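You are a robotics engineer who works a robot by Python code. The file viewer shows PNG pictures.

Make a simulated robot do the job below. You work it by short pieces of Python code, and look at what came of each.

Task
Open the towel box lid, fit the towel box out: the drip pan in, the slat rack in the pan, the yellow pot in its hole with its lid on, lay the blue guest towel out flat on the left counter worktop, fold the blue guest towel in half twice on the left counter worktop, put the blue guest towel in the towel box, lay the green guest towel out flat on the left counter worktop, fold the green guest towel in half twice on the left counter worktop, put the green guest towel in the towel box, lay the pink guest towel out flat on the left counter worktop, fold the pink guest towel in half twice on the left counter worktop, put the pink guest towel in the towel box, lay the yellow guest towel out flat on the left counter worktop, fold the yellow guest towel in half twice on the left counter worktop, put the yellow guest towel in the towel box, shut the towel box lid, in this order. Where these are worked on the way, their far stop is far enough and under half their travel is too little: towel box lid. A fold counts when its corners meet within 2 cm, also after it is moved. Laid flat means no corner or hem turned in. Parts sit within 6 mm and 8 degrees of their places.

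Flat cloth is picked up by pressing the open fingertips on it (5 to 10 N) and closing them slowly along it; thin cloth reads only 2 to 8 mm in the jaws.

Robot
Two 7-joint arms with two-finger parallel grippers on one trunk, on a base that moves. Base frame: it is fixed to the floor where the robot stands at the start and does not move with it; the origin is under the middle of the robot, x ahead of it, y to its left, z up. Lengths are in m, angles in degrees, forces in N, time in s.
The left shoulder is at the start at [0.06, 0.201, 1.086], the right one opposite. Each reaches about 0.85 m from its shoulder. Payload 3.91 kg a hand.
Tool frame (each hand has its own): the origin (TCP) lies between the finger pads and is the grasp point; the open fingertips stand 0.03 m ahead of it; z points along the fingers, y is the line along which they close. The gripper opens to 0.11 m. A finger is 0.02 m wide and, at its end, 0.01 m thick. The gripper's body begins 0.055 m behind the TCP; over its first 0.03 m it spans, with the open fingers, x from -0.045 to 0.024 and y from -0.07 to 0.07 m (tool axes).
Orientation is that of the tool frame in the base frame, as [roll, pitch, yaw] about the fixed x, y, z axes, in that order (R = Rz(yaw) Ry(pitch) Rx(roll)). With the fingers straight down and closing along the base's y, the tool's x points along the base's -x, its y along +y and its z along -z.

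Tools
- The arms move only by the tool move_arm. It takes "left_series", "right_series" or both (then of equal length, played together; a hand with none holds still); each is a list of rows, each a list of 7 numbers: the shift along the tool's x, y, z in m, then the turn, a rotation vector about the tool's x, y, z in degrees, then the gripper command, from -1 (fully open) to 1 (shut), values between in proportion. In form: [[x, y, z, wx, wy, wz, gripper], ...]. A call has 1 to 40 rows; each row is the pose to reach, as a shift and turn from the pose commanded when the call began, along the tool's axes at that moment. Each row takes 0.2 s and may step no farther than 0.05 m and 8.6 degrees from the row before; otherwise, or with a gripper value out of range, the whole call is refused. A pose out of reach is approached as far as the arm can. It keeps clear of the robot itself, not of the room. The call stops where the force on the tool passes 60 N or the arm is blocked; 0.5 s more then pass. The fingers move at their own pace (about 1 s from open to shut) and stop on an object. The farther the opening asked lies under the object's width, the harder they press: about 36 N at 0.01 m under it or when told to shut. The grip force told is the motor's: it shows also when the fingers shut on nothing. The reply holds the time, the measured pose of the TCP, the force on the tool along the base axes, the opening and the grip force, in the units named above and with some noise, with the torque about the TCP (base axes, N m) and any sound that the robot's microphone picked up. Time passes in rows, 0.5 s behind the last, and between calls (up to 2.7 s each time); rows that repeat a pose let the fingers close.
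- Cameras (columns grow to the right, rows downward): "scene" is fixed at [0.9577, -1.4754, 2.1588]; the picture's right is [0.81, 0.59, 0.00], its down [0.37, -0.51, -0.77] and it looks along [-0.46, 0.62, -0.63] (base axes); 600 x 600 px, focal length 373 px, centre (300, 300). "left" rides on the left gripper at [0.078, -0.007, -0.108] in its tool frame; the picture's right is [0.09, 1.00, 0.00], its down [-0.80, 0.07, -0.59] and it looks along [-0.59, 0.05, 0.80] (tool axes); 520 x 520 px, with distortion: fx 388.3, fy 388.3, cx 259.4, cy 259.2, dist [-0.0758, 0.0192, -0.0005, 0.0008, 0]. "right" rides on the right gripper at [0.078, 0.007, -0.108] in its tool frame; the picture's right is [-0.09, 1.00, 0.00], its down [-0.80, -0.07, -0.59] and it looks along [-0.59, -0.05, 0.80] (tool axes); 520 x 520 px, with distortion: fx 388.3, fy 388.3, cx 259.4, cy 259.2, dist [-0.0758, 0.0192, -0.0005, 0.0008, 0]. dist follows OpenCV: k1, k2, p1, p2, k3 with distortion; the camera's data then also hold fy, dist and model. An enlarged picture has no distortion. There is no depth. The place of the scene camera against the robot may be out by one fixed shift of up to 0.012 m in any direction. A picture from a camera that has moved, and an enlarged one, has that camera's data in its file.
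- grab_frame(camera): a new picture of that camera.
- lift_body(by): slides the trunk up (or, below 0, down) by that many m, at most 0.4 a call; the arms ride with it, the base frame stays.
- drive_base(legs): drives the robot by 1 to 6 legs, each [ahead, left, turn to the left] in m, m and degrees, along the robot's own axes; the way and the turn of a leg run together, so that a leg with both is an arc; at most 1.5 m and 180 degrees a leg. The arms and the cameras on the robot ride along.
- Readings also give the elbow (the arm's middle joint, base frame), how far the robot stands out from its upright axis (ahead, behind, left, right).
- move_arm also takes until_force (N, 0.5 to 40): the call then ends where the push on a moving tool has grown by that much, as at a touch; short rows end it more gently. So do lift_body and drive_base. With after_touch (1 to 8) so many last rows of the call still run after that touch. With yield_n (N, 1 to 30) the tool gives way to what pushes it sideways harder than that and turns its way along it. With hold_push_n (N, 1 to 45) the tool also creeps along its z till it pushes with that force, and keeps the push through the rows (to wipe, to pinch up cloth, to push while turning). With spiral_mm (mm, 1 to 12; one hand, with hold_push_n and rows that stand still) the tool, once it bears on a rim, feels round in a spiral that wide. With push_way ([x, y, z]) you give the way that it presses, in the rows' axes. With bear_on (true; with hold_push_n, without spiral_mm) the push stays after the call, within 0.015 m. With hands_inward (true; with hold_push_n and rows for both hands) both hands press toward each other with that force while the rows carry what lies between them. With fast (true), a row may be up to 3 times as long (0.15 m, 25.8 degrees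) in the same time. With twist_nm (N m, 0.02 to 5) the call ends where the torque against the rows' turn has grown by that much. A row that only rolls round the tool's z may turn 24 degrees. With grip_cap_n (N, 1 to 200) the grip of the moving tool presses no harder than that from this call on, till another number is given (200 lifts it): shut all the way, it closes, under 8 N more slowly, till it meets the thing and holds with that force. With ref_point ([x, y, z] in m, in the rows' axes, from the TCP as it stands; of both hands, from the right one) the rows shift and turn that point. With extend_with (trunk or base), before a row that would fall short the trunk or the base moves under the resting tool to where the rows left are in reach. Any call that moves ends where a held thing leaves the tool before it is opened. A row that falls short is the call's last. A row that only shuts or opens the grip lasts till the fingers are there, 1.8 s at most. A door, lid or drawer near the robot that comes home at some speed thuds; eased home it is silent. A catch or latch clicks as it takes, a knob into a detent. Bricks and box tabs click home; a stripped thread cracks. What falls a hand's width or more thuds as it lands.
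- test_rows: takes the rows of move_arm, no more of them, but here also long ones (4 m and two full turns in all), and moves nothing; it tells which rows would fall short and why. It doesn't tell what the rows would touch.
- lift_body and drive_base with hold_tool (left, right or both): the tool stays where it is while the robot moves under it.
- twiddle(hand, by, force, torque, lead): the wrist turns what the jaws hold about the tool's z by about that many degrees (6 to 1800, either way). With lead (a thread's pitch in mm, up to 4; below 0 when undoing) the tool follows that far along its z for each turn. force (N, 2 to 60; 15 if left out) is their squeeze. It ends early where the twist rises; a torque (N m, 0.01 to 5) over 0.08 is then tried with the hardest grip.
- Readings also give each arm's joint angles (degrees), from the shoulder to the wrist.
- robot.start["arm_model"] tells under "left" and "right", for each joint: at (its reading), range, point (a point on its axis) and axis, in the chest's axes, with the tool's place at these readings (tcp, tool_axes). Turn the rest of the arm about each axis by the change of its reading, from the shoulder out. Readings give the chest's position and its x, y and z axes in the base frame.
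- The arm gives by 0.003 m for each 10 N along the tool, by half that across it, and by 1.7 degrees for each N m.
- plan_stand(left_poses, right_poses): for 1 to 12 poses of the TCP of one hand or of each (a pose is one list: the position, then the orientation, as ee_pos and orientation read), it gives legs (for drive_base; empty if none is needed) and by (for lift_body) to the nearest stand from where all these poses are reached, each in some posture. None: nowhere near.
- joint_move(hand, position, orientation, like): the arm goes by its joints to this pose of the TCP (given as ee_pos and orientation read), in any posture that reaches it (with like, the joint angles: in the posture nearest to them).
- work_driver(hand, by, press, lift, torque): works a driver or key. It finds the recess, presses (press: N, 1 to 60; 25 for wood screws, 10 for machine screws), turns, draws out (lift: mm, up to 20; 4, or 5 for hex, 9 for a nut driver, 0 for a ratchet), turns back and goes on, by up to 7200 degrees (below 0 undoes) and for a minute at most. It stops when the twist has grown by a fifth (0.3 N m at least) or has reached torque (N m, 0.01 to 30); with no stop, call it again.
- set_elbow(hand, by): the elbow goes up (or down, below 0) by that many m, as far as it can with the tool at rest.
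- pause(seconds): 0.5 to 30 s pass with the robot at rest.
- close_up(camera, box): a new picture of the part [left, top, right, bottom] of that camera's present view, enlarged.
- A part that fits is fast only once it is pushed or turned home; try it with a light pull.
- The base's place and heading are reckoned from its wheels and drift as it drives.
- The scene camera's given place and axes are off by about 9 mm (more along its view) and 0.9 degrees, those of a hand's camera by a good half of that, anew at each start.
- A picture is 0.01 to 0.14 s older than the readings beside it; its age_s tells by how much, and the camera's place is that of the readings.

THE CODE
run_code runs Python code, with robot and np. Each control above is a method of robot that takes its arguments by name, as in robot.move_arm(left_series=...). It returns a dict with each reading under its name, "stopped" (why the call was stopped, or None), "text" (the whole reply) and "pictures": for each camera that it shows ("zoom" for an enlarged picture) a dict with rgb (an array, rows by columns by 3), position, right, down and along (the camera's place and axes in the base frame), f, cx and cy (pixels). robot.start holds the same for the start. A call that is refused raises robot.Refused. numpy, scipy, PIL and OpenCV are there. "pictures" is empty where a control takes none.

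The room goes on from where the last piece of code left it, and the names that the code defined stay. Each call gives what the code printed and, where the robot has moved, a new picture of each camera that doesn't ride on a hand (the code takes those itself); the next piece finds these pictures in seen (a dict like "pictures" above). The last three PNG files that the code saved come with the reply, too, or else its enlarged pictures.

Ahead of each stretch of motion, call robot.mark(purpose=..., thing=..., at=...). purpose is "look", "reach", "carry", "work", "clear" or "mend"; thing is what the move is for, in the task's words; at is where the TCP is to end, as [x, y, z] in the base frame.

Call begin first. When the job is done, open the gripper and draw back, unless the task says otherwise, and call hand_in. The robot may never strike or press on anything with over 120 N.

Request:
begin()

```text
The code runs in /workdir/runs/start0.
t: 0.0
left_ee_pos: [0.5113, 0.4096, 1.0983]
left_orientation: [180.0, 0.0, -180.0]
left_contact_force: [0.0, 0.0, 0.0]
left_moment: [0.0, 0.0, 0.0]
left_width: 0.1102
left_gripper_force: 0.1
left_joint angles: [15.0, 27.0, 0.0, 67.4, -19.6, 80.7, -12.7]
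left_elbow: [0.208, 0.3421, 1.355]
right_ee_pos: [0.4804, -0.3636, 0.9989]
right_orientation: [-179.9, -0.1, -179.8]
right_contact_force: [0.0, 0.0, 0.0]
right_moment: [0.0, 0.0, 0.0]
right_width: 0.1102
right_gripper_force: 0.1
right_joint angles: [-0.8, 28.0, -22.0, 88.9, -10.5, 58.8, -13.6]
right_elbow: [0.219, -0.302, 1.367]
trunk travel left (down, up): [-0.53, 0.06]
robot x, y, heading: [-0.0013, -0.001, -0.1]
stands out: [0.56, 0.29, 0.48, 0.43]
chest position: [0.0023, 0.0002, 1.0854]
chest axes: [[1.0, 0.0, -0.0021], [0.0, 1.0, -0.0001], [0.0021, 0.0001, 1.0]]
at 0 s; pictures: scene
```

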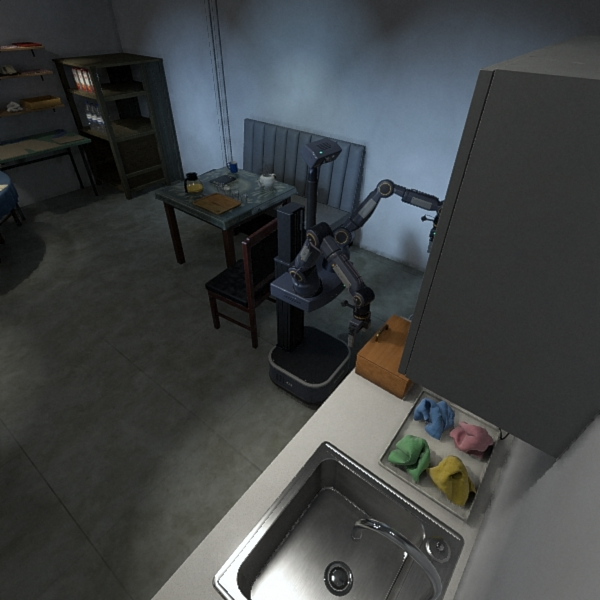

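```python
import numpy as np, json
from PIL import Image
print(robot.start.keys())
print(json.dumps(robot.start['arm_model'],default=lambda x:np.array(x).tolist()))
for k,v in robot.start['pictures'].items(): print(k,{a:b for a,b in v.items() if a!='rgb'})
L=robot.grab_frame(camera='left'); R=robot.grab_frame(camera='right')
print(L['text']); print(R['text'])
Image.fromarray(L['pictures']['left']['rgb']).resize((1040,1040),Image.LANCZOS).save('L.png')
Image.fromarray(R['pictures']['right']['rgb']).resize((1040,1040),Image.LANCZOS).save('R.png')
z=robot.close_up(camera='scene',box=[330,280,530,530])
print(z['text'])
Image.fromarray(z['pictures']['zoom']['rgb']).save('Z.png')
print({a:b for a,b in L['pictures']['left'].items() if a!='rgb'})
print({a:b for a,b in z['pictures']['zoom'].items() if a!='rgb'})
```

```text
dict_keys(['stopped', 'text', 't', 'left_ee_pos', 'left_orientation', 'left_contact_force', 'left_moment', 'left_width', 'left_gripper_force', 'left_joint angles', 'left_elbow', 'right_ee_pos', 'right_orientation', 'right_contact_force', 'right_moment', 'right_width', 'right_gripper_force', 'right_joint angles', 'right_elbow', 'trunk travel left (down, up)', 'robot x, y, heading', 'stands out', 'chest position', 'chest axes', 'pictures', 'arm_model'])
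{"left": {"at": [15.02, 27.02, 0.02, 67.4, -19.59, 80.67, -12.67], "range": [[-129.0, 129.0], [-84.0, 118.0], [-147.0, 147.0], [2.0, 152.0], [-164.0, 164.0], [-115.0, 115.0], [-172.0, 172.0]], "point": [[0.0581, 0.1461, -0.1508], [0.0577, 0.2012, 0.0004], [0.1021, 0.2434, 0.0812], [0.2055, 0.3418, 0.2699], [0.3017, 0.3634, 0.254], [0.5061, 0.4093, 0.2203], [0.5063, 0.4093, 0.1503]], "axis": [[-0.002, 0.3428, 0.9394], [-0.2585, 0.9073, -0.3316], [-0.4372, -0.416, -0.7974], [-0.2582, 0.9073, -0.3317], [-0.9634, -0.2161, 0.1589], [-0.219, 0.9757, -0.0007], [-0.0033, -0.0001, 1.0]], "slides": [false, false, false, false, false, false, false], "tcp": [0.5068, 0.4093, 0.0153], "tool_axes": [[-1.0, 0.0003, -0.0033], [0.0003, 1.0, 0.0001], [0.0033, 0.0001, -1.0]]}, "right": {"at": [-0.8, 28.0, -22.04, 88.94, -10.46, 58.78, -13.56], "range": [[-129.0, 129.0], [-84.0, 118.0], [-147.0, 147.0], [2.0, 152.0], [-164.0, 164.0], [-115.0, 115.0], [-172.0, 172.0]], "point": [[0.0581, -0.1464, -0.1509], [0.0577, -0.2016, 0.0003], [0.1052, -0.2317, 0.0847], [0.2158, -0.3019, 0.2817], [0.299, -0.3216, 0.2302], [0.4758, -0.3636, 0.1206], [0.4759, -0.3637, 0.0506]], "axis": [[0.002, 0.343, -0.9393], [-0.0147, 0.9392, 0.343], [0.4677, -0.2967, 0.8326], [0.318, 0.9354, 0.1547], [0.8332, -0.1978, -0.5164], [0.2306, 0.9731, -0.0007], [0.0021, -0.0013, -1.0]], "slides": [false, false, false, false, false, false, false], "tcp": [0.4762, -0.3638, -0.0844], "tool_axes": [[-1.0, -0.004, -0.0021], [-0.004, 1.0, -0.0013], [0.0021, -0.0013, -1.0]]}}
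scene {'position': array([ 0.9577, -1.4754,  2.1588]), 'right': array([0.8052, 0.593 , 0.    ]), 'down': array([ 0.3749, -0.5091, -0.7747]), 'along': array([-0.4594,  0.6238, -0.6323]), 'f': 372.8, 'cx': 300.0, 'cy': 300.0, 'age_s': 0.052}
right {'position': array([ 0.4025, -0.3563,  1.1073]), 'right': array([ 0.0849,  0.9964, -0.0021]), 'down': array([ 0.8032, -0.0671,  0.5919]), 'along': array([ 0.5897, -0.052 , -0.806 ]), 'f': 388.3, 'cx': 259.4, 'cy': 259.2, 'fy': 388.3, 'dist': array([-0.0758,  0.0192, -0.0005,  0.0008,  0.    ]), 'model': 'radial', 'age_s': 0.032}
left {'position': array([0.4337, 0.4024, 1.2064]), 'right': array([-8.680e-02,  9.962e-01, -3.000e-04]), 'down': array([0.8022, 0.0701, 0.5929]), 'along': array([ 0.5908,  0.0512, -0.8052]), 'f': 388.3, 'cx': 259.4, 'cy': 259.2, 'fy': 388.3, 'dist': array([-0.0758,  0.0192, -0.0005,  0.0008,  0.    ]), 'model': 'radial', 'age_s': 0.052}
taken
taken
2.40 times; it has an f, cx and cy of its own
{'position': array([0.4337, 0.4024, 1.2064]), 'right': array([-8.680e-02,  9.962e-01, -3.000e-04]), 'down': array([0.8022, 0.0701, 0.5929]), 'along': array([ 0.5908,  0.0512, -0.8052]), 'f': 388.3, 'cx': 259.4, 'cy': 259.2, 'fy': 388.3, 'dist': array([-0.0758,  0.0192, -0.0005,  0.0008,  0.    ]), 'model': 'radial', 'age_s': 0.052}
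{'position': array([ 0.9577, -1.4754,  2.1588]), 'right': array([0.8052, 0.593 , 0.    ]), 'down': array([ 0.3749, -0.5091, -0.7747]), 'along': array([-0.4594,  0.6238, -0.6323]), 'f': 894.8, 'cx': -12.0, 'cy': 48.0, 'age_s': 0.052}
at 0 s; pictures: L.png, R.png, Z.png
```

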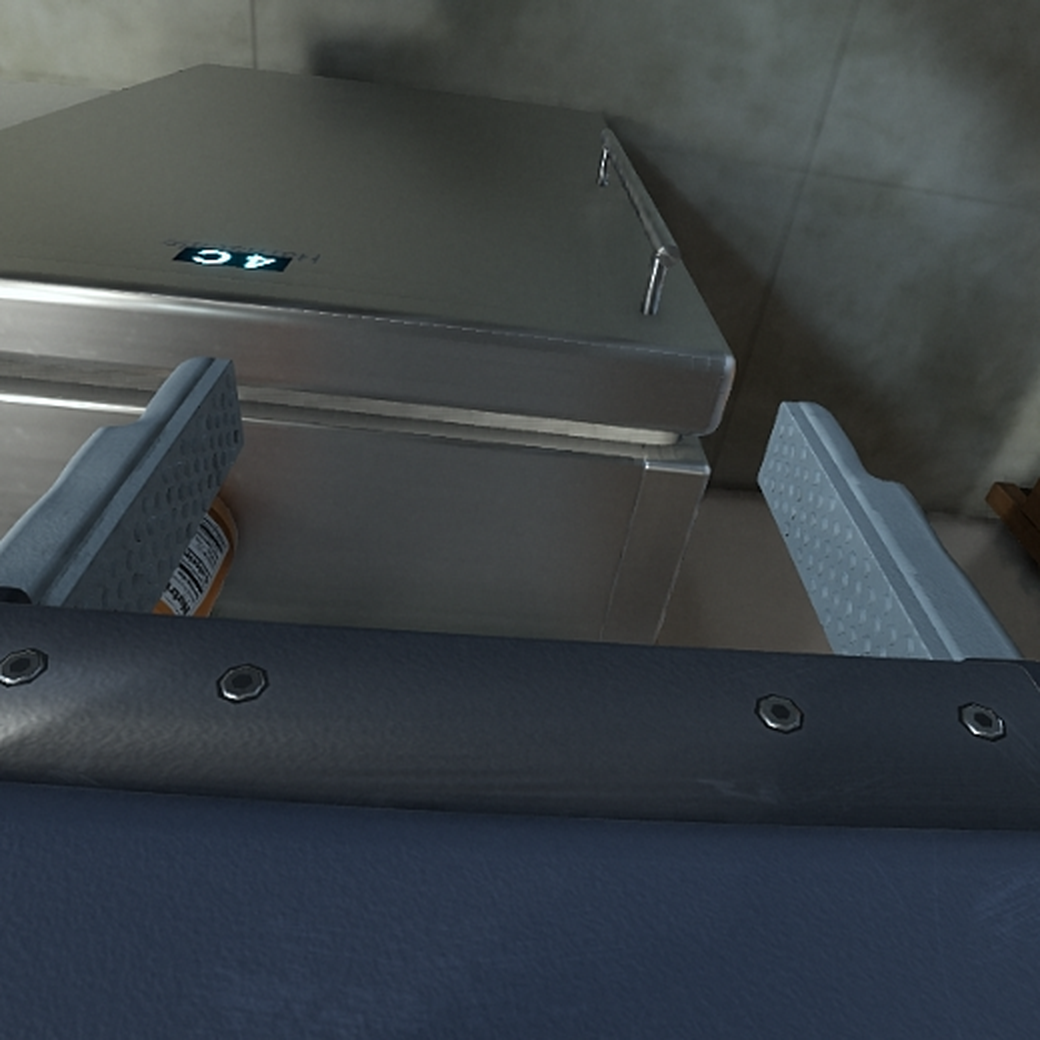

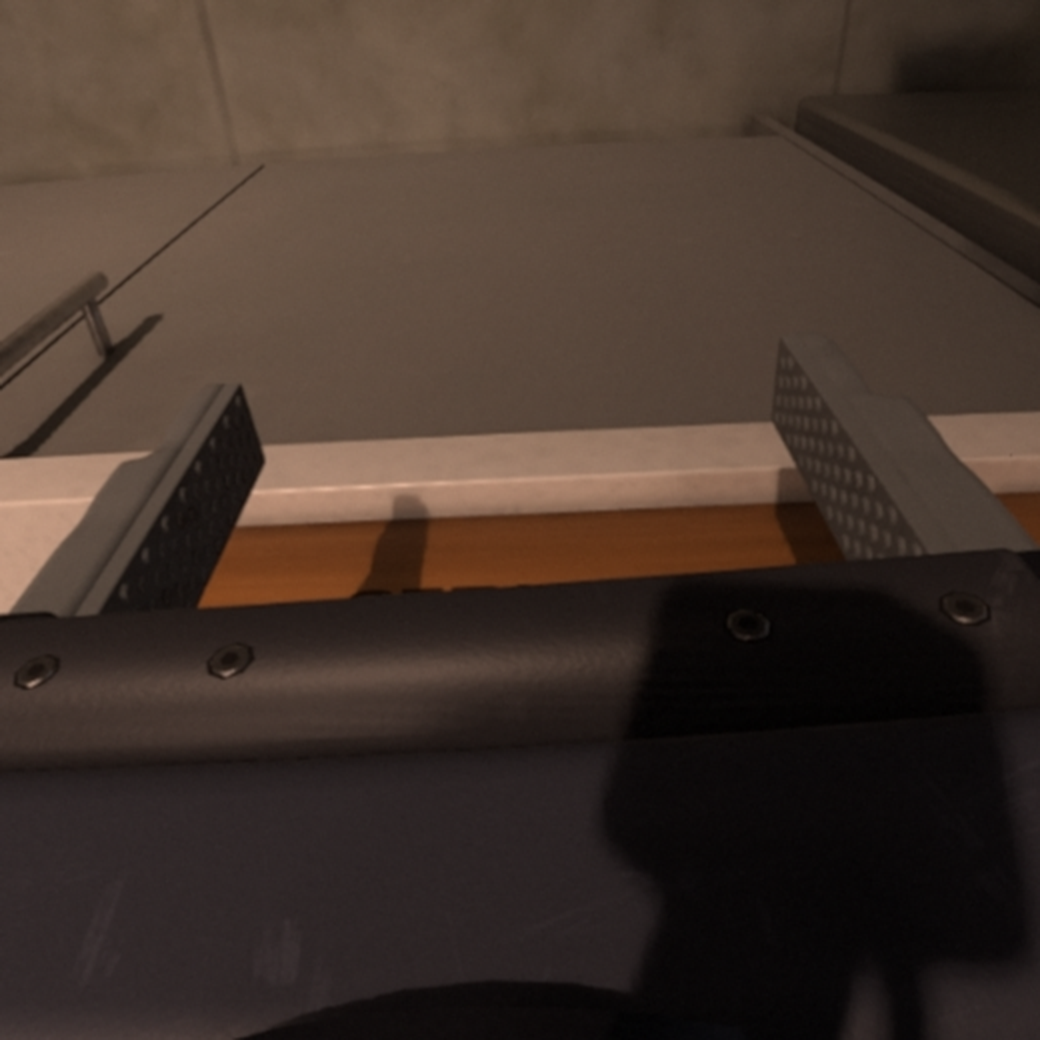

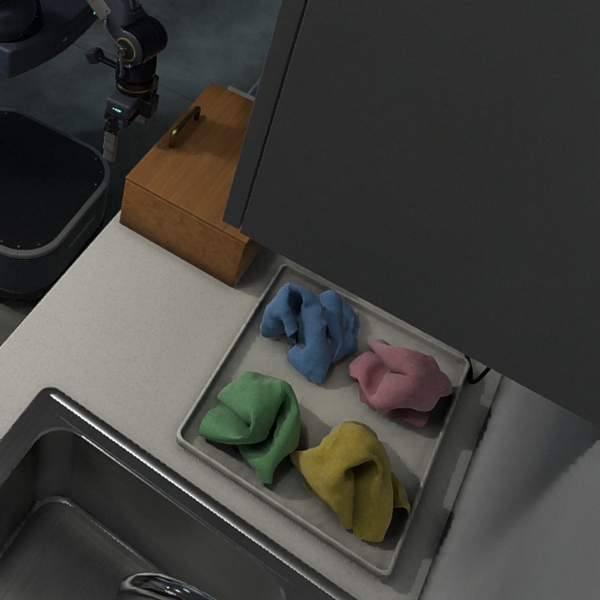

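```python
lib = r'''
import numpy as np, cv2, json
from PIL import Image, ImageDraw
from scipy.spatial.transform import Rotation as Rot, Slerp
np.set_printoptions(precision=4,suppress=True,linewidth=160)
def ray(c,u,v):
    f=c['f']; fy=c.get('fy',f)
    if c.get('dist') is not None and np.any(np.array(c['dist'])!=0):
        K=np.array([[f,0,c['cx']],[0,fy,c['cy']],[0,0,1.]])
        x,y=cv2.undistortPoints(np.array([[[u,v]]],float),K,np.array(c['dist'],float))[0,0]
    else:
        x=(u-c['cx'])/f; y=(v-c['cy'])/fy
    d=np.array(c['along'])+x*np.array(c['right'])+y*np.array(c['down'])
    return np.array(c['position'],float),d/np.linalg.norm(d)
def onz(c,u,v,z):
    o,d=ray(c,u,v); return o+d*(z-o[2])/d[2]
def onplane(c,u,v,ax,val):
    o,d=ray(c,u,v); return o+d*(val-o[ax])/d[ax]
def proj(c,P):
    P=np.array(P,float); D=P-np.array(c['position'])
    zc=D@np.array(c['along']); x=D@np.array(c['right'])/zc; y=D@np.array(c['down'])/zc
    if c.get('dist') is not None:
        k1,k2,p1,p2,k3=c['dist']; r2=x*x+y*y; s=1+k1*r2+k2*r2*r2+k3*r2**3
        x,y=x*s+2*p1*x*y+p2*(r2+2*x*x), y*s+p1*(r2+2*y*y)+2*p2*x*y
    return np.stack([c['cx']+c['f']*x,c['cy']+c.get('fy',c['f'])*y],-1)
def tri(*obs):
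    A=np.zeros((3,3));b=np.zeros(3);rs=[]
    for c,u,v in obs:
        o,d=ray(c,u,v);M=np.eye(3)-np.outer(d,d);A+=M;b+=M@o;rs.append((o,M))
    p=np.linalg.solve(A,b)
    return p,[round(float(np.linalg.norm(M@(p-o))),4) for o,M in rs]
def save(c,name,s=2,gam=1.0,box=None):
    im=c['rgb']
    if gam!=1.0: im=(255*(im/255.)**gam).astype(np.uint8)
    im=Image.fromarray(im)
    if box is not None: im=im.crop(box)
    if s!=1: im=im.resize((int(im.width*s),int(im.height*s)),Image.BICUBIC)
    im.save(name)
def ortho(c,z,xr,yr,res=0.0005,name=None,gam=1.0,grid=0.05):
    # top view: up = +x, left = +y
    xs=np.arange(xr[1],xr[0],-res); ys=np.arange(yr[1],yr[0],-res)
    X,Y=np.meshgrid(xs,ys,indexing='ij')
    P=np.stack([X,Y,np.full_like(X,z)],-1)
    uv=proj(c,P).astype(np.float32)
    im=cv2.remap(c['rgb'],uv[...,0],uv[...,1],cv2.INTER_CUBIC,borderValue=0)
    if name:
        o=(255*(im/255.)**gam).astype(np.uint8).copy()
        if grid:
            ov=o.copy()
            for x in np.arange(np.ceil(xr[0]/grid)*grid,xr[1],grid):
                r=int(round((xr[1]-x)/res)); cv2.line(ov,(0,r),(o.shape[1],r),(255,255,0),1)
            for y in np.arange(np.ceil(yr[0]/grid)*grid,yr[1],grid):
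                k=int(round((yr[1]-y)/res)); cv2.line(ov,(k,0),(k,o.shape[0]),(255,255,0),1)
            o=cv2.addWeighted(o,0.7,ov,0.3,0)
            for x in np.arange(np.ceil(xr[0]/grid)*grid,xr[1],grid):
                r=int(round((xr[1]-x)/res)); cv2.putText(o,'%.2f'%x,(2,r-2),0,0.42,(255,60,60),1,cv2.LINE_AA)
            for y in np.arange(np.ceil(yr[0]/grid)*grid,yr[1],grid):
                k=int(round((yr[1]-y)/res)); cv2.putText(o,'%.2f'%y,(k+2,12),0,0.42,(255,60,60),1,cv2.LINE_AA)
        Image.fromarray(o).save(name)
    return im
'''
open('lib.py','w').write(lib); exec(lib)
def grab(cam): return robot.grab_frame(camera=cam)['pictures'][cam]
def zoom(cam,box): return robot.close_up(camera=cam,box=list(box))['pictures']['zoom']
S0=robot.start['pictures']['scene']; L0=L['pictures']['left']; R0=R['pictures']['right']; Z0=z['pictures']['zoom']
# box front-right-bottom corner
print(tri((Z0,120,222),(R0,118,264)))
for zz in [0.85,0.88,0.9,0.92]:
    print(zz,onz(Z0,120,222,zz),onz(Z0,0,348,zz),onz(R0,250,240,zz),onz(R0,500,228,zz),onz(R0,10,250,zz))
z1=zoom('scene',[345,300,445,400]); save(z1,'a.png',2,0.7)
z2=zoom('scene',[380,130,480,280]); save(z2,'b.png',1.5,0.7)
ortho(Z0,0.88,(0.45,1.2),(-1.1,-0.1),0.001,'c.png',0.8)
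```

```text
(array([ 0.5375, -0.4754,  0.8966]), [0.0166, 0.0166])
0.85 [ 0.5102 -0.4519  0.85  ] [ 0.4839 -0.7989  0.85  ] [ 0.5713 -0.3787  0.85  ] [ 0.5761 -0.1797  0.85  ] [ 0.564  -0.5797  0.85  ]
0.88 [ 0.5204 -0.4754  0.88  ] [ 0.4948 -0.8144  0.88  ] [ 0.5516 -0.3761  0.88  ] [ 0.5559 -0.2003  0.88  ] [ 0.5452 -0.5536  0.88  ]
0.9 [ 0.5273 -0.491   0.9   ] [ 0.502  -0.8248  0.9   ] [ 0.5385 -0.3744  0.9   ] [ 0.5424 -0.214   0.9   ] [ 0.5326 -0.5363  0.9   ]
0.92 [ 0.5341 -0.5066  0.92  ] [ 0.5093 -0.8351  0.92  ] [ 0.5254 -0.3726  0.92  ] [ 0.5289 -0.2277  0.92  ] [ 0.52   -0.5189  0.92  ]
at 0 s; pictures: a.png, b.png, c.png
```

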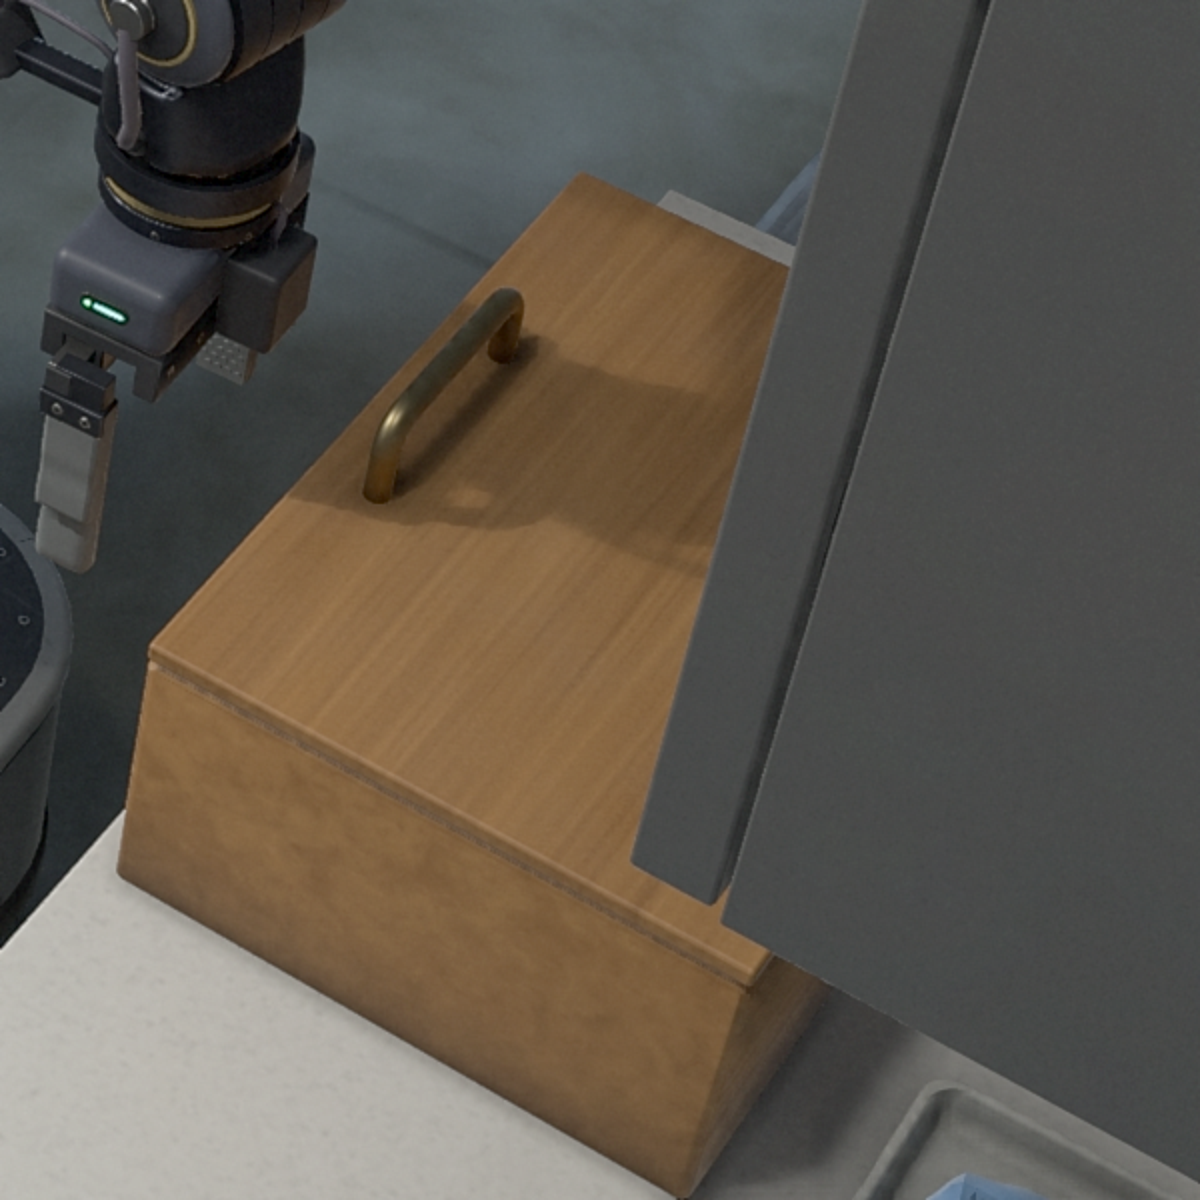

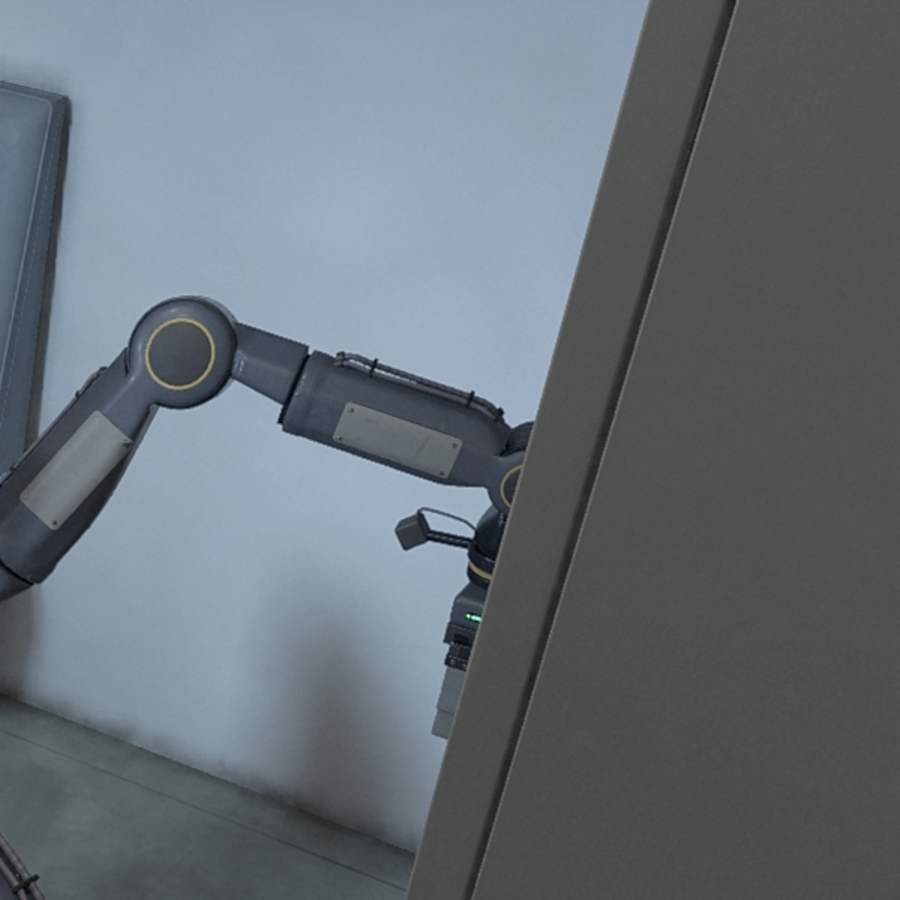

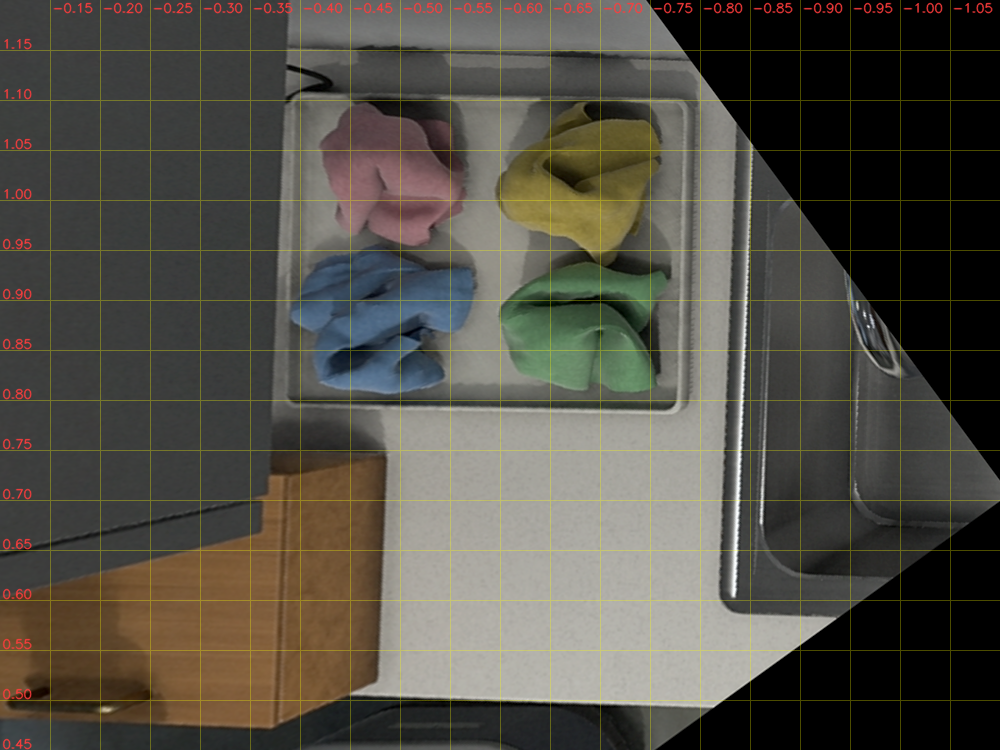

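```python
z3=zoom('scene',[480,380,600,500]); save(z3,'a.png',1.5,0.7)
z4=zoom('scene',[200,150,420,420]); save(z4,'b.png',1.7,0.6)
# cabinet
for y in [-0.8,-0.85,-0.9,-0.95,-1.0]:
    print(y,onplane(z1,635/2,860/2,1,y),onplane(z1,725/2,920/2,1,y),onplane(S0,555,457,1,y),onplane(S0,481,70,1,y))
for zz in [0.9,0.91,0.92]:
    a=onz(z1,60,437,zz); b=onz(z1,342,599,zz)
    top=onplane(z1,75,327,0,a[0]); 
    print(zz,a,b,top)
    zt=top[2]
    print('  lid',onz(z1,75,327,zt),onz(z1,377,490,zt),onz(z1,292,86,zt),'handle feet',onz(z1,189,246,zt),onz(z1,252,177,zt),'cnt corner',onz(z1,335,96,zz))
    print('  wall',onz(Z0,500,377,zz),onz(Z0,418,598,zz))
print(onz(L0,365,178,0.9),onz(L0,0,140,0.9),onz(L0,100,280,0.9), onz(L0,102,33,0.03))
```

```text
-0.8 [ 0.7835 -0.8     1.3848] [ 0.8056 -0.8     1.3803] [ 1.1643 -0.8     1.3645] [ 0.7925 -0.8     2.0738]
-0.85 [ 0.7964 -0.85    1.4421] [ 0.8169 -0.85    1.4379] [ 1.149  -0.85    1.4233] [ 0.8048 -0.85    2.0801]
-0.9 [ 0.8093 -0.9     1.4994] [ 0.8281 -0.9     1.4956] [ 1.1337 -0.9     1.4821] [ 0.817  -0.9     2.0863]
-0.95 [ 0.8222 -0.95    1.5567] [ 0.8394 -0.95    1.5532] [ 1.1184 -0.95    1.5409] [ 0.8292 -0.95    2.0926]
-1.0 [ 0.8351 -1.      1.614 ] [ 0.8507 -1.      1.6108] [ 1.1031 -1.      1.5997] [ 0.8414 -1.      2.0989]
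0.9 [ 0.5282 -0.4926  0.9   ] [ 0.7498 -0.5015  0.9   ] [ 0.5282 -0.4939  1.0169]
  lid [ 0.5282 -0.4939  1.0169] [ 0.7521 -0.5018  1.0169] [ 0.5391 -0.1763  1.0169] handle feet [ 0.5551 -0.378   1.0169] [ 0.5595 -0.2869  1.0169] cnt corner [ 0.5311 -0.0335  0.9   ]
  wall [ 1.1487 -0.4104  0.9   ] [ 1.1371 -0.7988  0.9   ]
0.91 [ 0.5316 -0.5004  0.91  ] [ 0.7514 -0.5092  0.91  ] [ 0.5316 -0.5017  1.0259]
  lid [ 0.5316 -0.5017  1.0259] [ 0.7538 -0.5095  1.0259] [ 0.5425 -0.1866  1.0259] handle feet [ 0.5583 -0.3868  1.0259] [ 0.5627 -0.2963  1.0259] cnt corner [ 0.5345 -0.045   0.91  ]
  wall [ 1.1472 -0.4189  0.91  ] [ 1.1357 -0.8041  0.91  ]
0.92 [ 0.535  -0.5082  0.92  ] [ 0.7531 -0.5169  0.92  ] [ 0.535  -0.5095  1.035 ]
  lid [ 0.535  -0.5095  1.035 ] [ 0.7554 -0.5172  1.035 ] [ 0.5458 -0.1969  1.035 ] handle feet [ 0.5615 -0.3955  1.035 ] [ 0.5659 -0.3058  1.035 ] cnt corner [ 0.5379 -0.0564  0.92  ]
  wall [ 1.1457 -0.4273  0.92  ] [ 1.1343 -0.8095  0.92  ]
[0.5648 0.5043 0.9   ] [0.5555 0.1978 0.9   ] [0.6996 0.2598 0.9   ] [ 0.5784 -0.0126  0.03  ]
at 0 s; pictures: a.png, b.png
```

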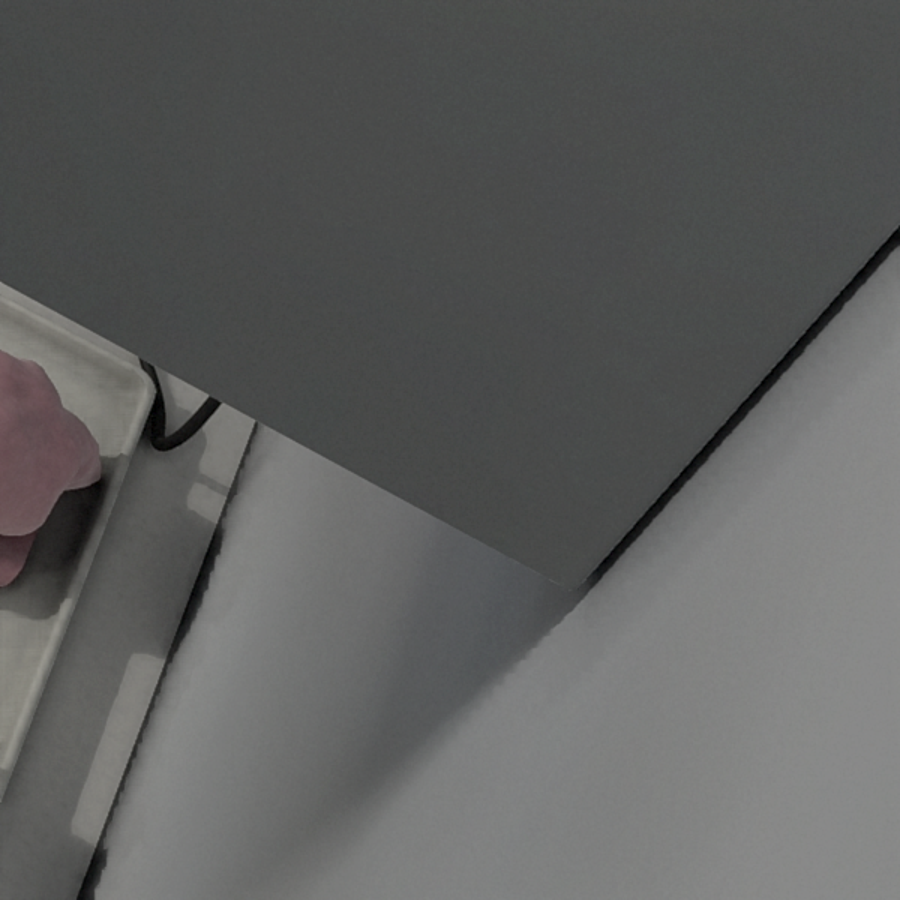

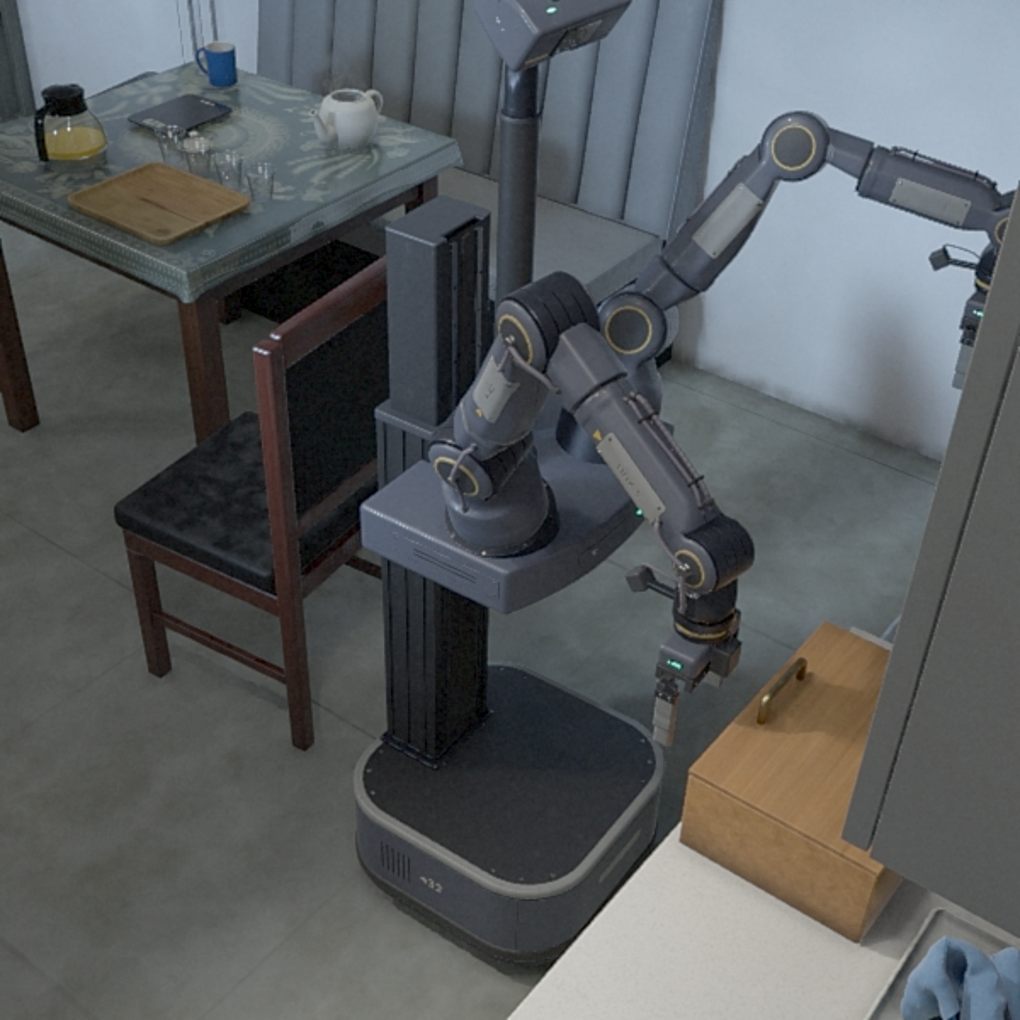

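```python
lib2 = r'''
ST={}
CMD={}
GR={'left':-1.0,'right':-1.0}
def upd(r):
    for k,v in r.items():
        if k not in('pictures','text'): ST[k]=v
    return r
def Rm(o): return Rot.from_euler('xyz',o,degrees=True).as_matrix()
def eul(R): return Rot.from_matrix(R).as_euler('xyz',degrees=True)
D0=np.diag([-1.,1,-1])
def Rz(a): return Rot.from_euler('z',a,degrees=True).as_matrix()
def Ry(a): return Rot.from_euler('y',a,degrees=True).as_matrix()
def Rx(a): return Rot.from_euler('x',a,degrees=True).as_matrix()
def Rd(yaw=0,tilt=0,spin=0,side=0):
    # fingers down, leaning by tilt toward heading yaw; spin about the fingers (ccw seen from above); side leans the fingers to the left
    return Rz(yaw)@Ry(-tilt)@Rx(side)@Rz(spin)@D0
def meas(h): return np.array(ST[h+'_ee_pos'],float),Rm(ST[h+'_orientation'])
def cur(h): return CMD[h] if CMD.get(h) is not None else meas(h)
def gw(w): return float(np.clip(1-2*w/0.11,-1,1))
def ang(Ra,Rb): return np.degrees(Rot.from_matrix(Ra.T@Rb).magnitude())
def rint(Ra,Rb,t): return Ra@Rot.from_rotvec(t*Rot.from_matrix(Ra.T@Rb).as_rotvec()).as_matrix()
def path(h,wps,step=0.04,rstep=7.0,rnd=0.04,n=None,ease=True,start=None):
    # wps: (pos,R or None,grip or None); corners are rounded by rnd
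    p0,R0_=cur(h) if start is None else start[:2]
    P=[np.array(p0,float)];Rs=[R0_];G=[GR[h] if start is None else start[2]]
    for w in wps:
        w=list(w)+[None]*(3-len(w))
        P.append(P[-1] if w[0] is None else np.array(w[0],float));Rs.append(Rs[-1] if w[1] is None else w[1]);G.append(G[-1] if w[2] is None else w[2])
    c=[max(np.linalg.norm(P[i+1]-P[i])/step,ang(Rs[i],Rs[i+1])/rstep,1e-6) for i in range(len(P)-1)]
    T=np.r_[0,np.cumsum(c)]
    def lin(t):
        i=int(np.clip(np.searchsorted(T,t,side='right')-1,0,len(c)-1));s=np.clip((t-T[i])/c[i],0,1)
        return P[i]+s*(P[i+1]-P[i]),rint(Rs[i],Rs[i+1],s),G[i]+s*(G[i+1]-G[i])
    def at(t):
        p,R,g=lin(t)
        for i in range(1,len(P)-1):
            la=np.linalg.norm(P[i]-P[i-1]);lb=np.linalg.norm(P[i+1]-P[i])
            if la<1e-5 or lb<1e-5 or rnd<=0: continue
            da=min(rnd/la,0.5)*c[i-1];db=min(rnd/lb,0.5)*c[i]
            if T[i]-da<t<T[i]+db:
                s=(t-T[i]+da)/(2*da) if t<T[i] else 0.5+(t-T[i])/(2*db)
                p=(1-s)**2*lin(T[i]-da)[0]+2*s*(1-s)*P[i]+s*s*lin(T[i]+db)[0]
        return p,R,float(g)
    N=n or max(1,int(np.ceil(T[-1]+(1.3 if ease and T[-1]>1 else 0))))
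    w=np.ones(N)
    if ease and N>=4: w[0]=0.6;w[-1]=0.35;w[-2]=0.75
    elif ease and N==3: w[0]=0.8;w[-1]=0.6
    ts=np.cumsum(w)/w.sum()*T[-1]
    return [at(t) for t in ts]
def rows(h,poses):
    p0,R0_=cur(h)
    return [[float(x) for x in np.r_[R0_.T@(p-p0),Rot.from_matrix(R0_.T@R).as_rotvec(degrees=True),g]] for p,R,g in poses]
def short(r,hs=('left','right')):
    s='t=%.1f stop=%s'%(r['t'],r['stopped'])
    for h in hs:
        s+='\n %s p=%s o=%s F=%s M=%s w=%.4f gf=%.1f q=%s'%(h[0],r[h+'_ee_pos'],r[h+'_orientation'],r[h+'_contact_force'],r[h+'_moment'],r[h+'_width'],r[h+'_gripper_force'],r[h+'_joint angles'])
    known=('t:','left_','right_','trunk travel','robot x','stands out','chest ')
    ex=[l for l in r['text'].split('\n') if not l.startswith(known) and l.strip()]
    if ex: s+='\n  >> '+' | '.join(ex)
    print(s)
def pad(a,n): return list(a)+[a[-1]]*(n-len(a))
def go(left=None,right=None,quiet=False,**kw):
    d={h:p for h,p in(('left',left),('right',right)) if p}
    n=max(len(p) for p in d.values()); d={h:pad(p,n) for h,p in d.items()}
    k=int(np.ceil(n/40)); m=int(np.ceil(n/k))
    for i in range(0,n,m):
        r=upd(robot.move_arm(**{h+'_series':rows(h,p[i:i+m]) for h,p in d.items()},**kw))
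        soft=r['stopped'] or any(x in kw for x in('hold_push_n','yield_n','extend_with','ref_point'))
        for h,p in d.items():
            pe,Re,g=p[i:i+m][-1]; GR[h]=g
            pm,Rm_=meas(h)
            CMD[h]=None if soft or np.linalg.norm(pm-pe)>0.008 or ang(Rm_,Re)>4 else (pe,Re)
        if r['stopped']: break
    if not quiet: short(r,tuple(d))
    return r
def mv(h,wps,quiet=False,kw={},**pk): return go(**{h:path(h,wps,**pk)},quiet=quiet,**kw)
def both(lw,rw,**pk):
    n=max(len(path('left',lw,**pk)),len(path('right',rw,**pk)))
    return dict(left=path('left',lw,n=n,**pk),right=path('right',rw,n=n,**pk))
def test(left=None,right=None):
    d={h:p for h,p in(('left',left),('right',right)) if p}
    n=max(len(p) for p in d.values()); d={h:pad(p,n) for h,p in d.items()}
    if n>40:
        ix=np.linspace(0,n-1,40).round().astype(int); d={h:[p[i] for i in ix] for h,p in d.items()}
    r=robot.test_rows(**{h+'_series':rows(h,p) for h,p in d.items()}); print(r['text']); return r
def grip(h,g,n=1,**kw):
    p,R=cur(h); return go(**{h:[(p,R,g)]*n},**kw)
def mark(purpose,thing,at): robot.mark(purpose=purpose,thing=thing,at=[float(x) for x in at])
def drive(legs,**kw):
    r=upd(robot.drive_base(legs=legs,**kw)); CMD.clear(); short(r); print(r['robot x, y, heading'],r['stands out'],r['chest position']); return r
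def lift(by,**kw):
    r=upd(robot.lift_body(by=by,**kw)); CMD.clear(); short(r); print(r['chest position'],r['trunk travel left (down, up)']); return r
def grab(cam): return robot.grab_frame(camera=cam)['pictures'][cam]
def zoom(cam,box): return robot.close_up(camera=cam,box=[int(b) for b in box])['pictures']['zoom']
def show(c,name,s=2,gam=0.8,flip=False):
    save(c,name,s,gam)
    if flip: Image.open(name).rotate(180).save(name)
'''
open('lib2.py','w').write(lib2); exec(lib2)
upd(robot.start)
mv_=both([([0.44,0.22,1.30],Rd(0,12))],[([0.42,-0.30,1.28],Rd(0,12))])
test(**mv_)
```

```text
every row is in reach
at 0 s; pictures: scene
```

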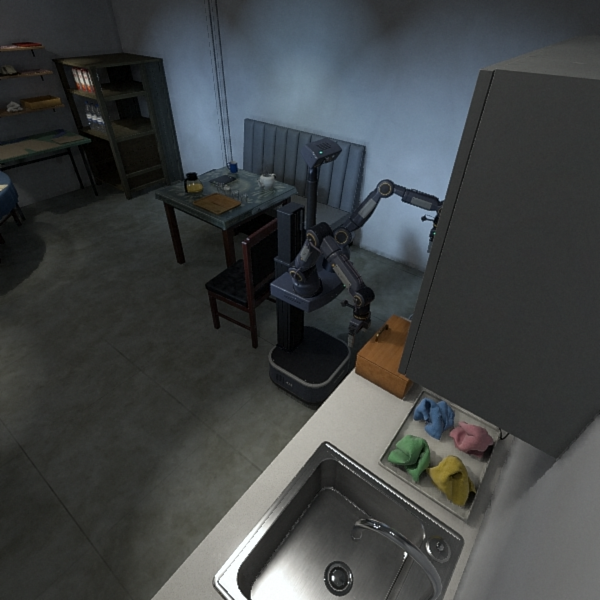

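```python
mark('look','towel box fittings',[0.44,0.22,1.30])
go(**mv_)
L1=grab('left');R1=grab('right')
show(L1,'L.png',2,0.8,True);show(R1,'R.png',2,0.7,True)
```

```text
t=2.9 stop=None
 l p=[0.4403, 0.2196, 1.3003] o=[-179.9, 11.7, -179.8] F=[-0.1, 0.0, -0.3] M=[0.01, -0.02, 0.0] w=0.1102 gf=0.1 q=[-11.5, 9.3, 11.0, 69.1, -24.8, 97.2, 16.3]
 r p=[0.4185, -0.3002, 1.2802] o=[180.0, 12.1, -180.0] F=[0.5, -0.2, -0.1] M=[0.02, 0.06, 0.0] w=0.1102 gf=0.1 q=[-20.6, 2.1, -13.5, 75.3, -20.5, 92.2, 2.3]
  >> left joints allow a turn about the tool's z of: [190.0, -160.0] | right joints allow a turn about the tool's z of: [170.0, -170.0]
at 3 s; pictures: scene, L.png, R.png
```

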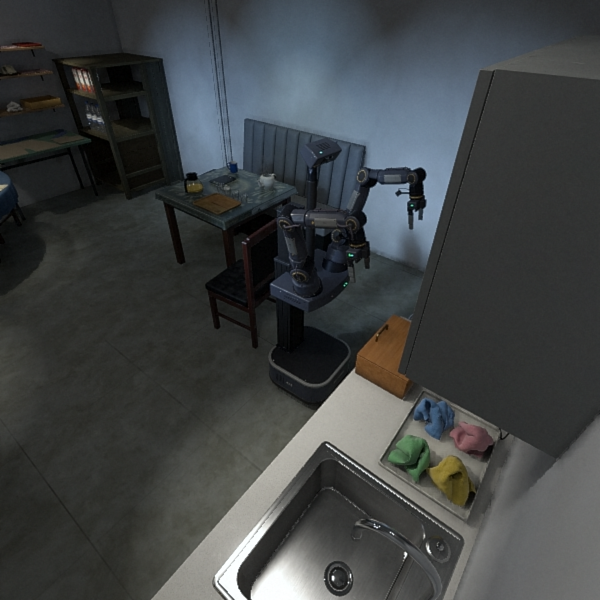

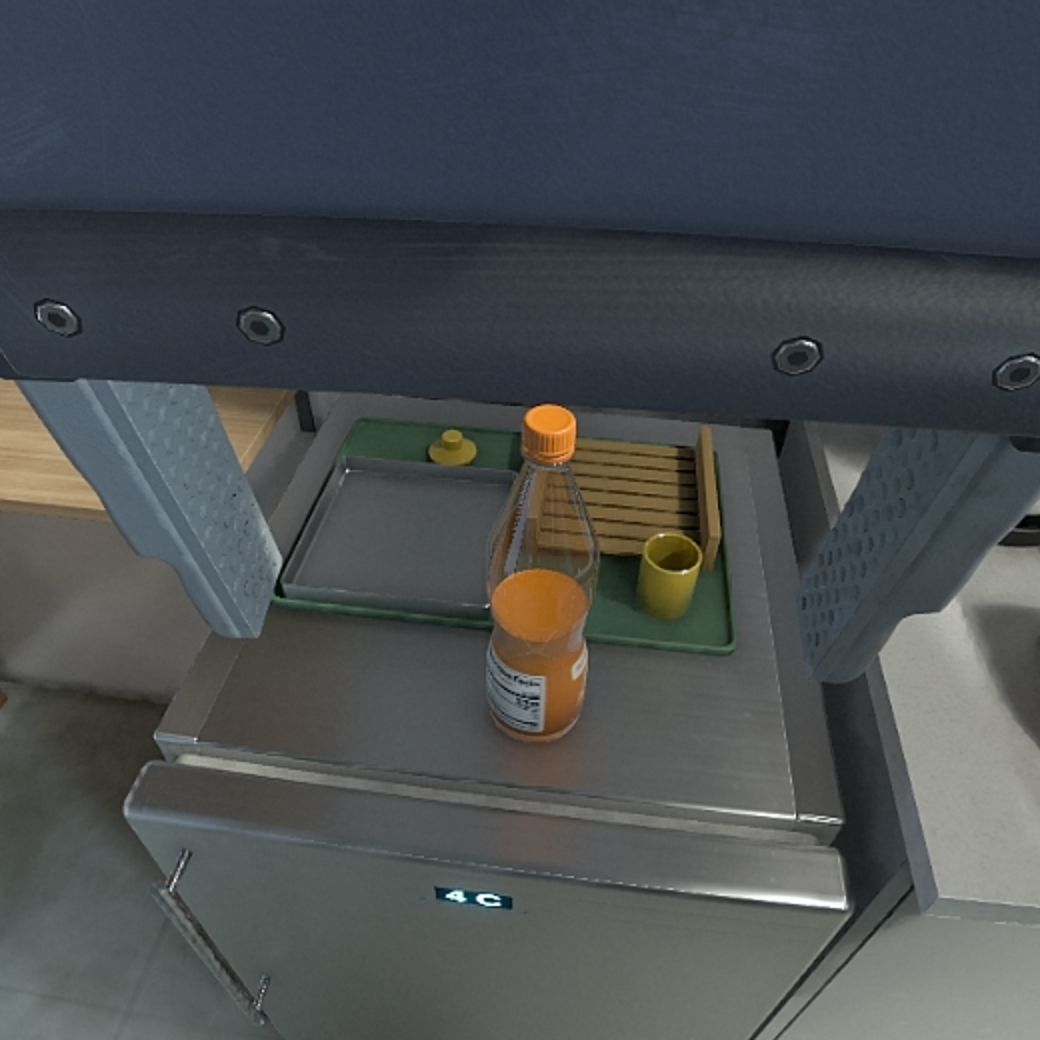

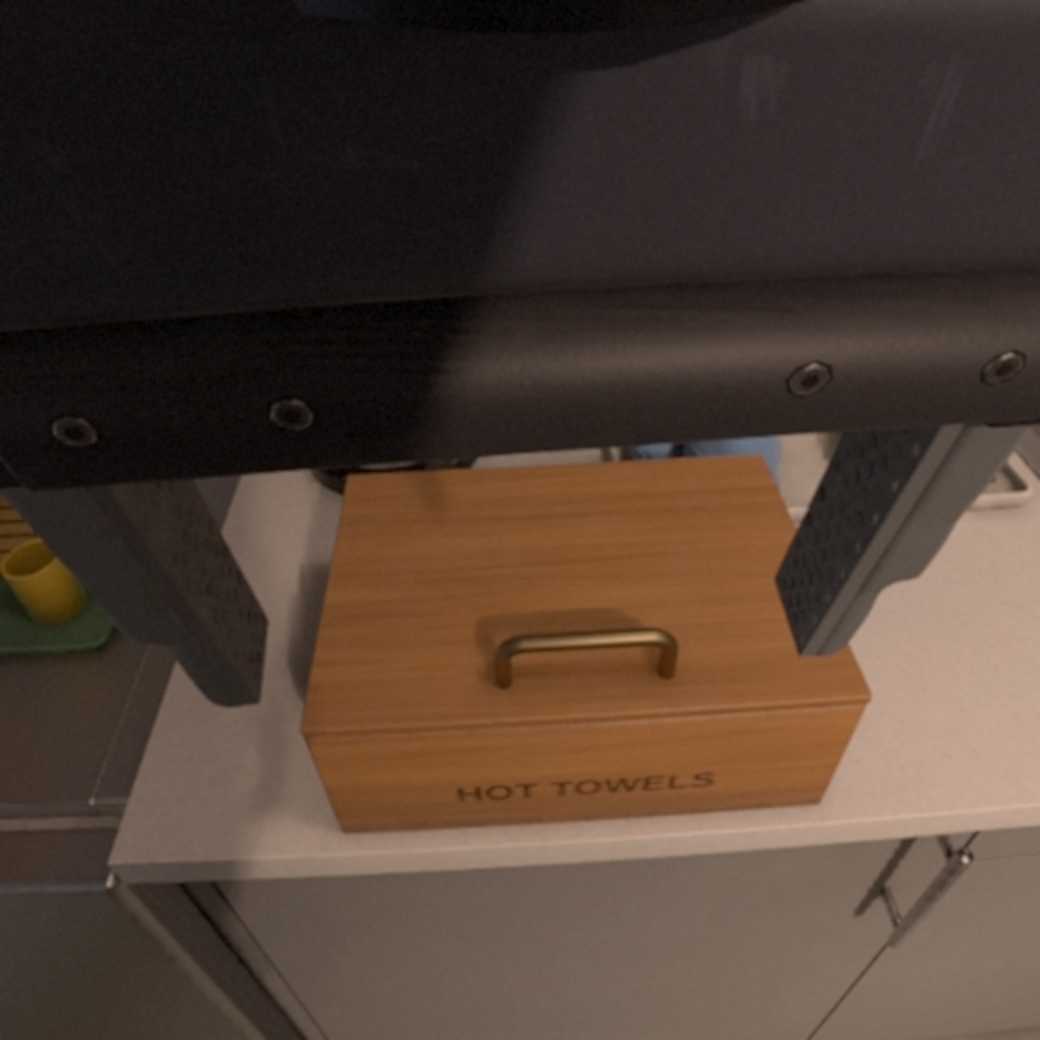

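```python
lib3=r'''
def flipc(c):
    d=dict(c); H,W=c['rgb'].shape[:2]
    d['rgb']=np.ascontiguousarray(c['rgb'][::-1,::-1]); d['right']=-np.array(c['right']); d['down']=-np.array(c['down'])
    d['cx']=W-1-c['cx']; d['cy']=H-1-c['cy']
    if c.get('dist') is not None: d['dist']=np.array(c['dist'])*[1,1,-1,-1,1]
    return d
def scl(c,s):
    d=dict(c); H,W=c['rgb'].shape[:2]
    d['rgb']=cv2.resize(c['rgb'],(int(W*s),int(H*s)),interpolation=cv2.INTER_CUBIC)
    d['f']=c['f']*s; d['fy']=c.get('fy',c['f'])*s; d['cx']=(c['cx']+.5)*s-.5; d['cy']=(c['cy']+.5)*s-.5
    return d
def view(c,name=None,s=2,gam=0.8,flip=True):
    d=scl(flipc(c) if flip else c,s)
    if name: save(d,name,1,gam)
    return d
def zv(cam,box,name=None,s=2,gam=0.8):
    # box in the flipped, doubled picture of a hand camera
    l,t,r,b=box
    z=zoom(cam,[max(0,520-r/2),max(0,520-b/2),min(520,520-l/2),min(520,520-t/2)])
    return view(z,name,s,gam)
'''
open('lib3.py','w').write(lib3); exec(lib3)
L1v=view(L1);R1v=view(R1)
A1=zv('left',[260,330,560,630],'a.png')
A2=zv('left',[480,380,760,660],'b.png')
A3=zv('right',[0,440,260,700],'c.png',gam=0.6)
print('cnt corner',tri((L1v,937,897),(R1v,110,862)))
print('pot rim',tri((L1v,671,552),(R1v,30,557)))
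print('tray corner',tri((L1v,732,650),(R1v,105,643)))
z1v=scl(z1,2)
print('lid FR',tri((R1v,871,695),(z1v,150,650)))
print('lid FL',tri((R1v,302,728),(z1v,584,172)))
print('lid BR',tri((R1v,762,455),(z1v,755,978)))
print('box FR bottom',tri((R1v,819,802),(z1v,119,875)))
print('cnt corner',tri((R1v,110,862),(z1v,670,190)))
print('handle feet',tri((R1v,667,674),(z1v,378,492)),tri((R1v,503,682),(z1v,504,354)))
```

```text
cnt corner (array([ 0.557 , -0.0444,  0.8986]), [0.003, 0.003])
pot rim (array([0.8459, 0.1123, 0.9061]), [0.0048, 0.0048])
tray corner (array([0.7922, 0.0507, 0.8429]), [0.0039, 0.0039])
lid FR (array([ 0.537 , -0.4966,  1.0286]), [0.0076, 0.0076])
lid FL (array([ 0.5469, -0.1978,  1.0375]), [0.0014, 0.0014])
lid BR (array([ 0.7554, -0.505 ,  1.0258]), [0.0034, 0.0034])
box FR bottom (array([ 0.5382, -0.498 ,  0.913 ]), [0.0077, 0.0077])
cnt corner (array([ 0.5393, -0.0602,  0.9257]), [0.0011, 0.0011])
handle feet (array([ 0.5628, -0.3892,  1.0326]), [0.0041, 0.0041]) (array([ 0.5667, -0.3012,  1.034 ]), [0.003, 0.003])
at 3 s; pictures: a.png, b.png, c.png
```

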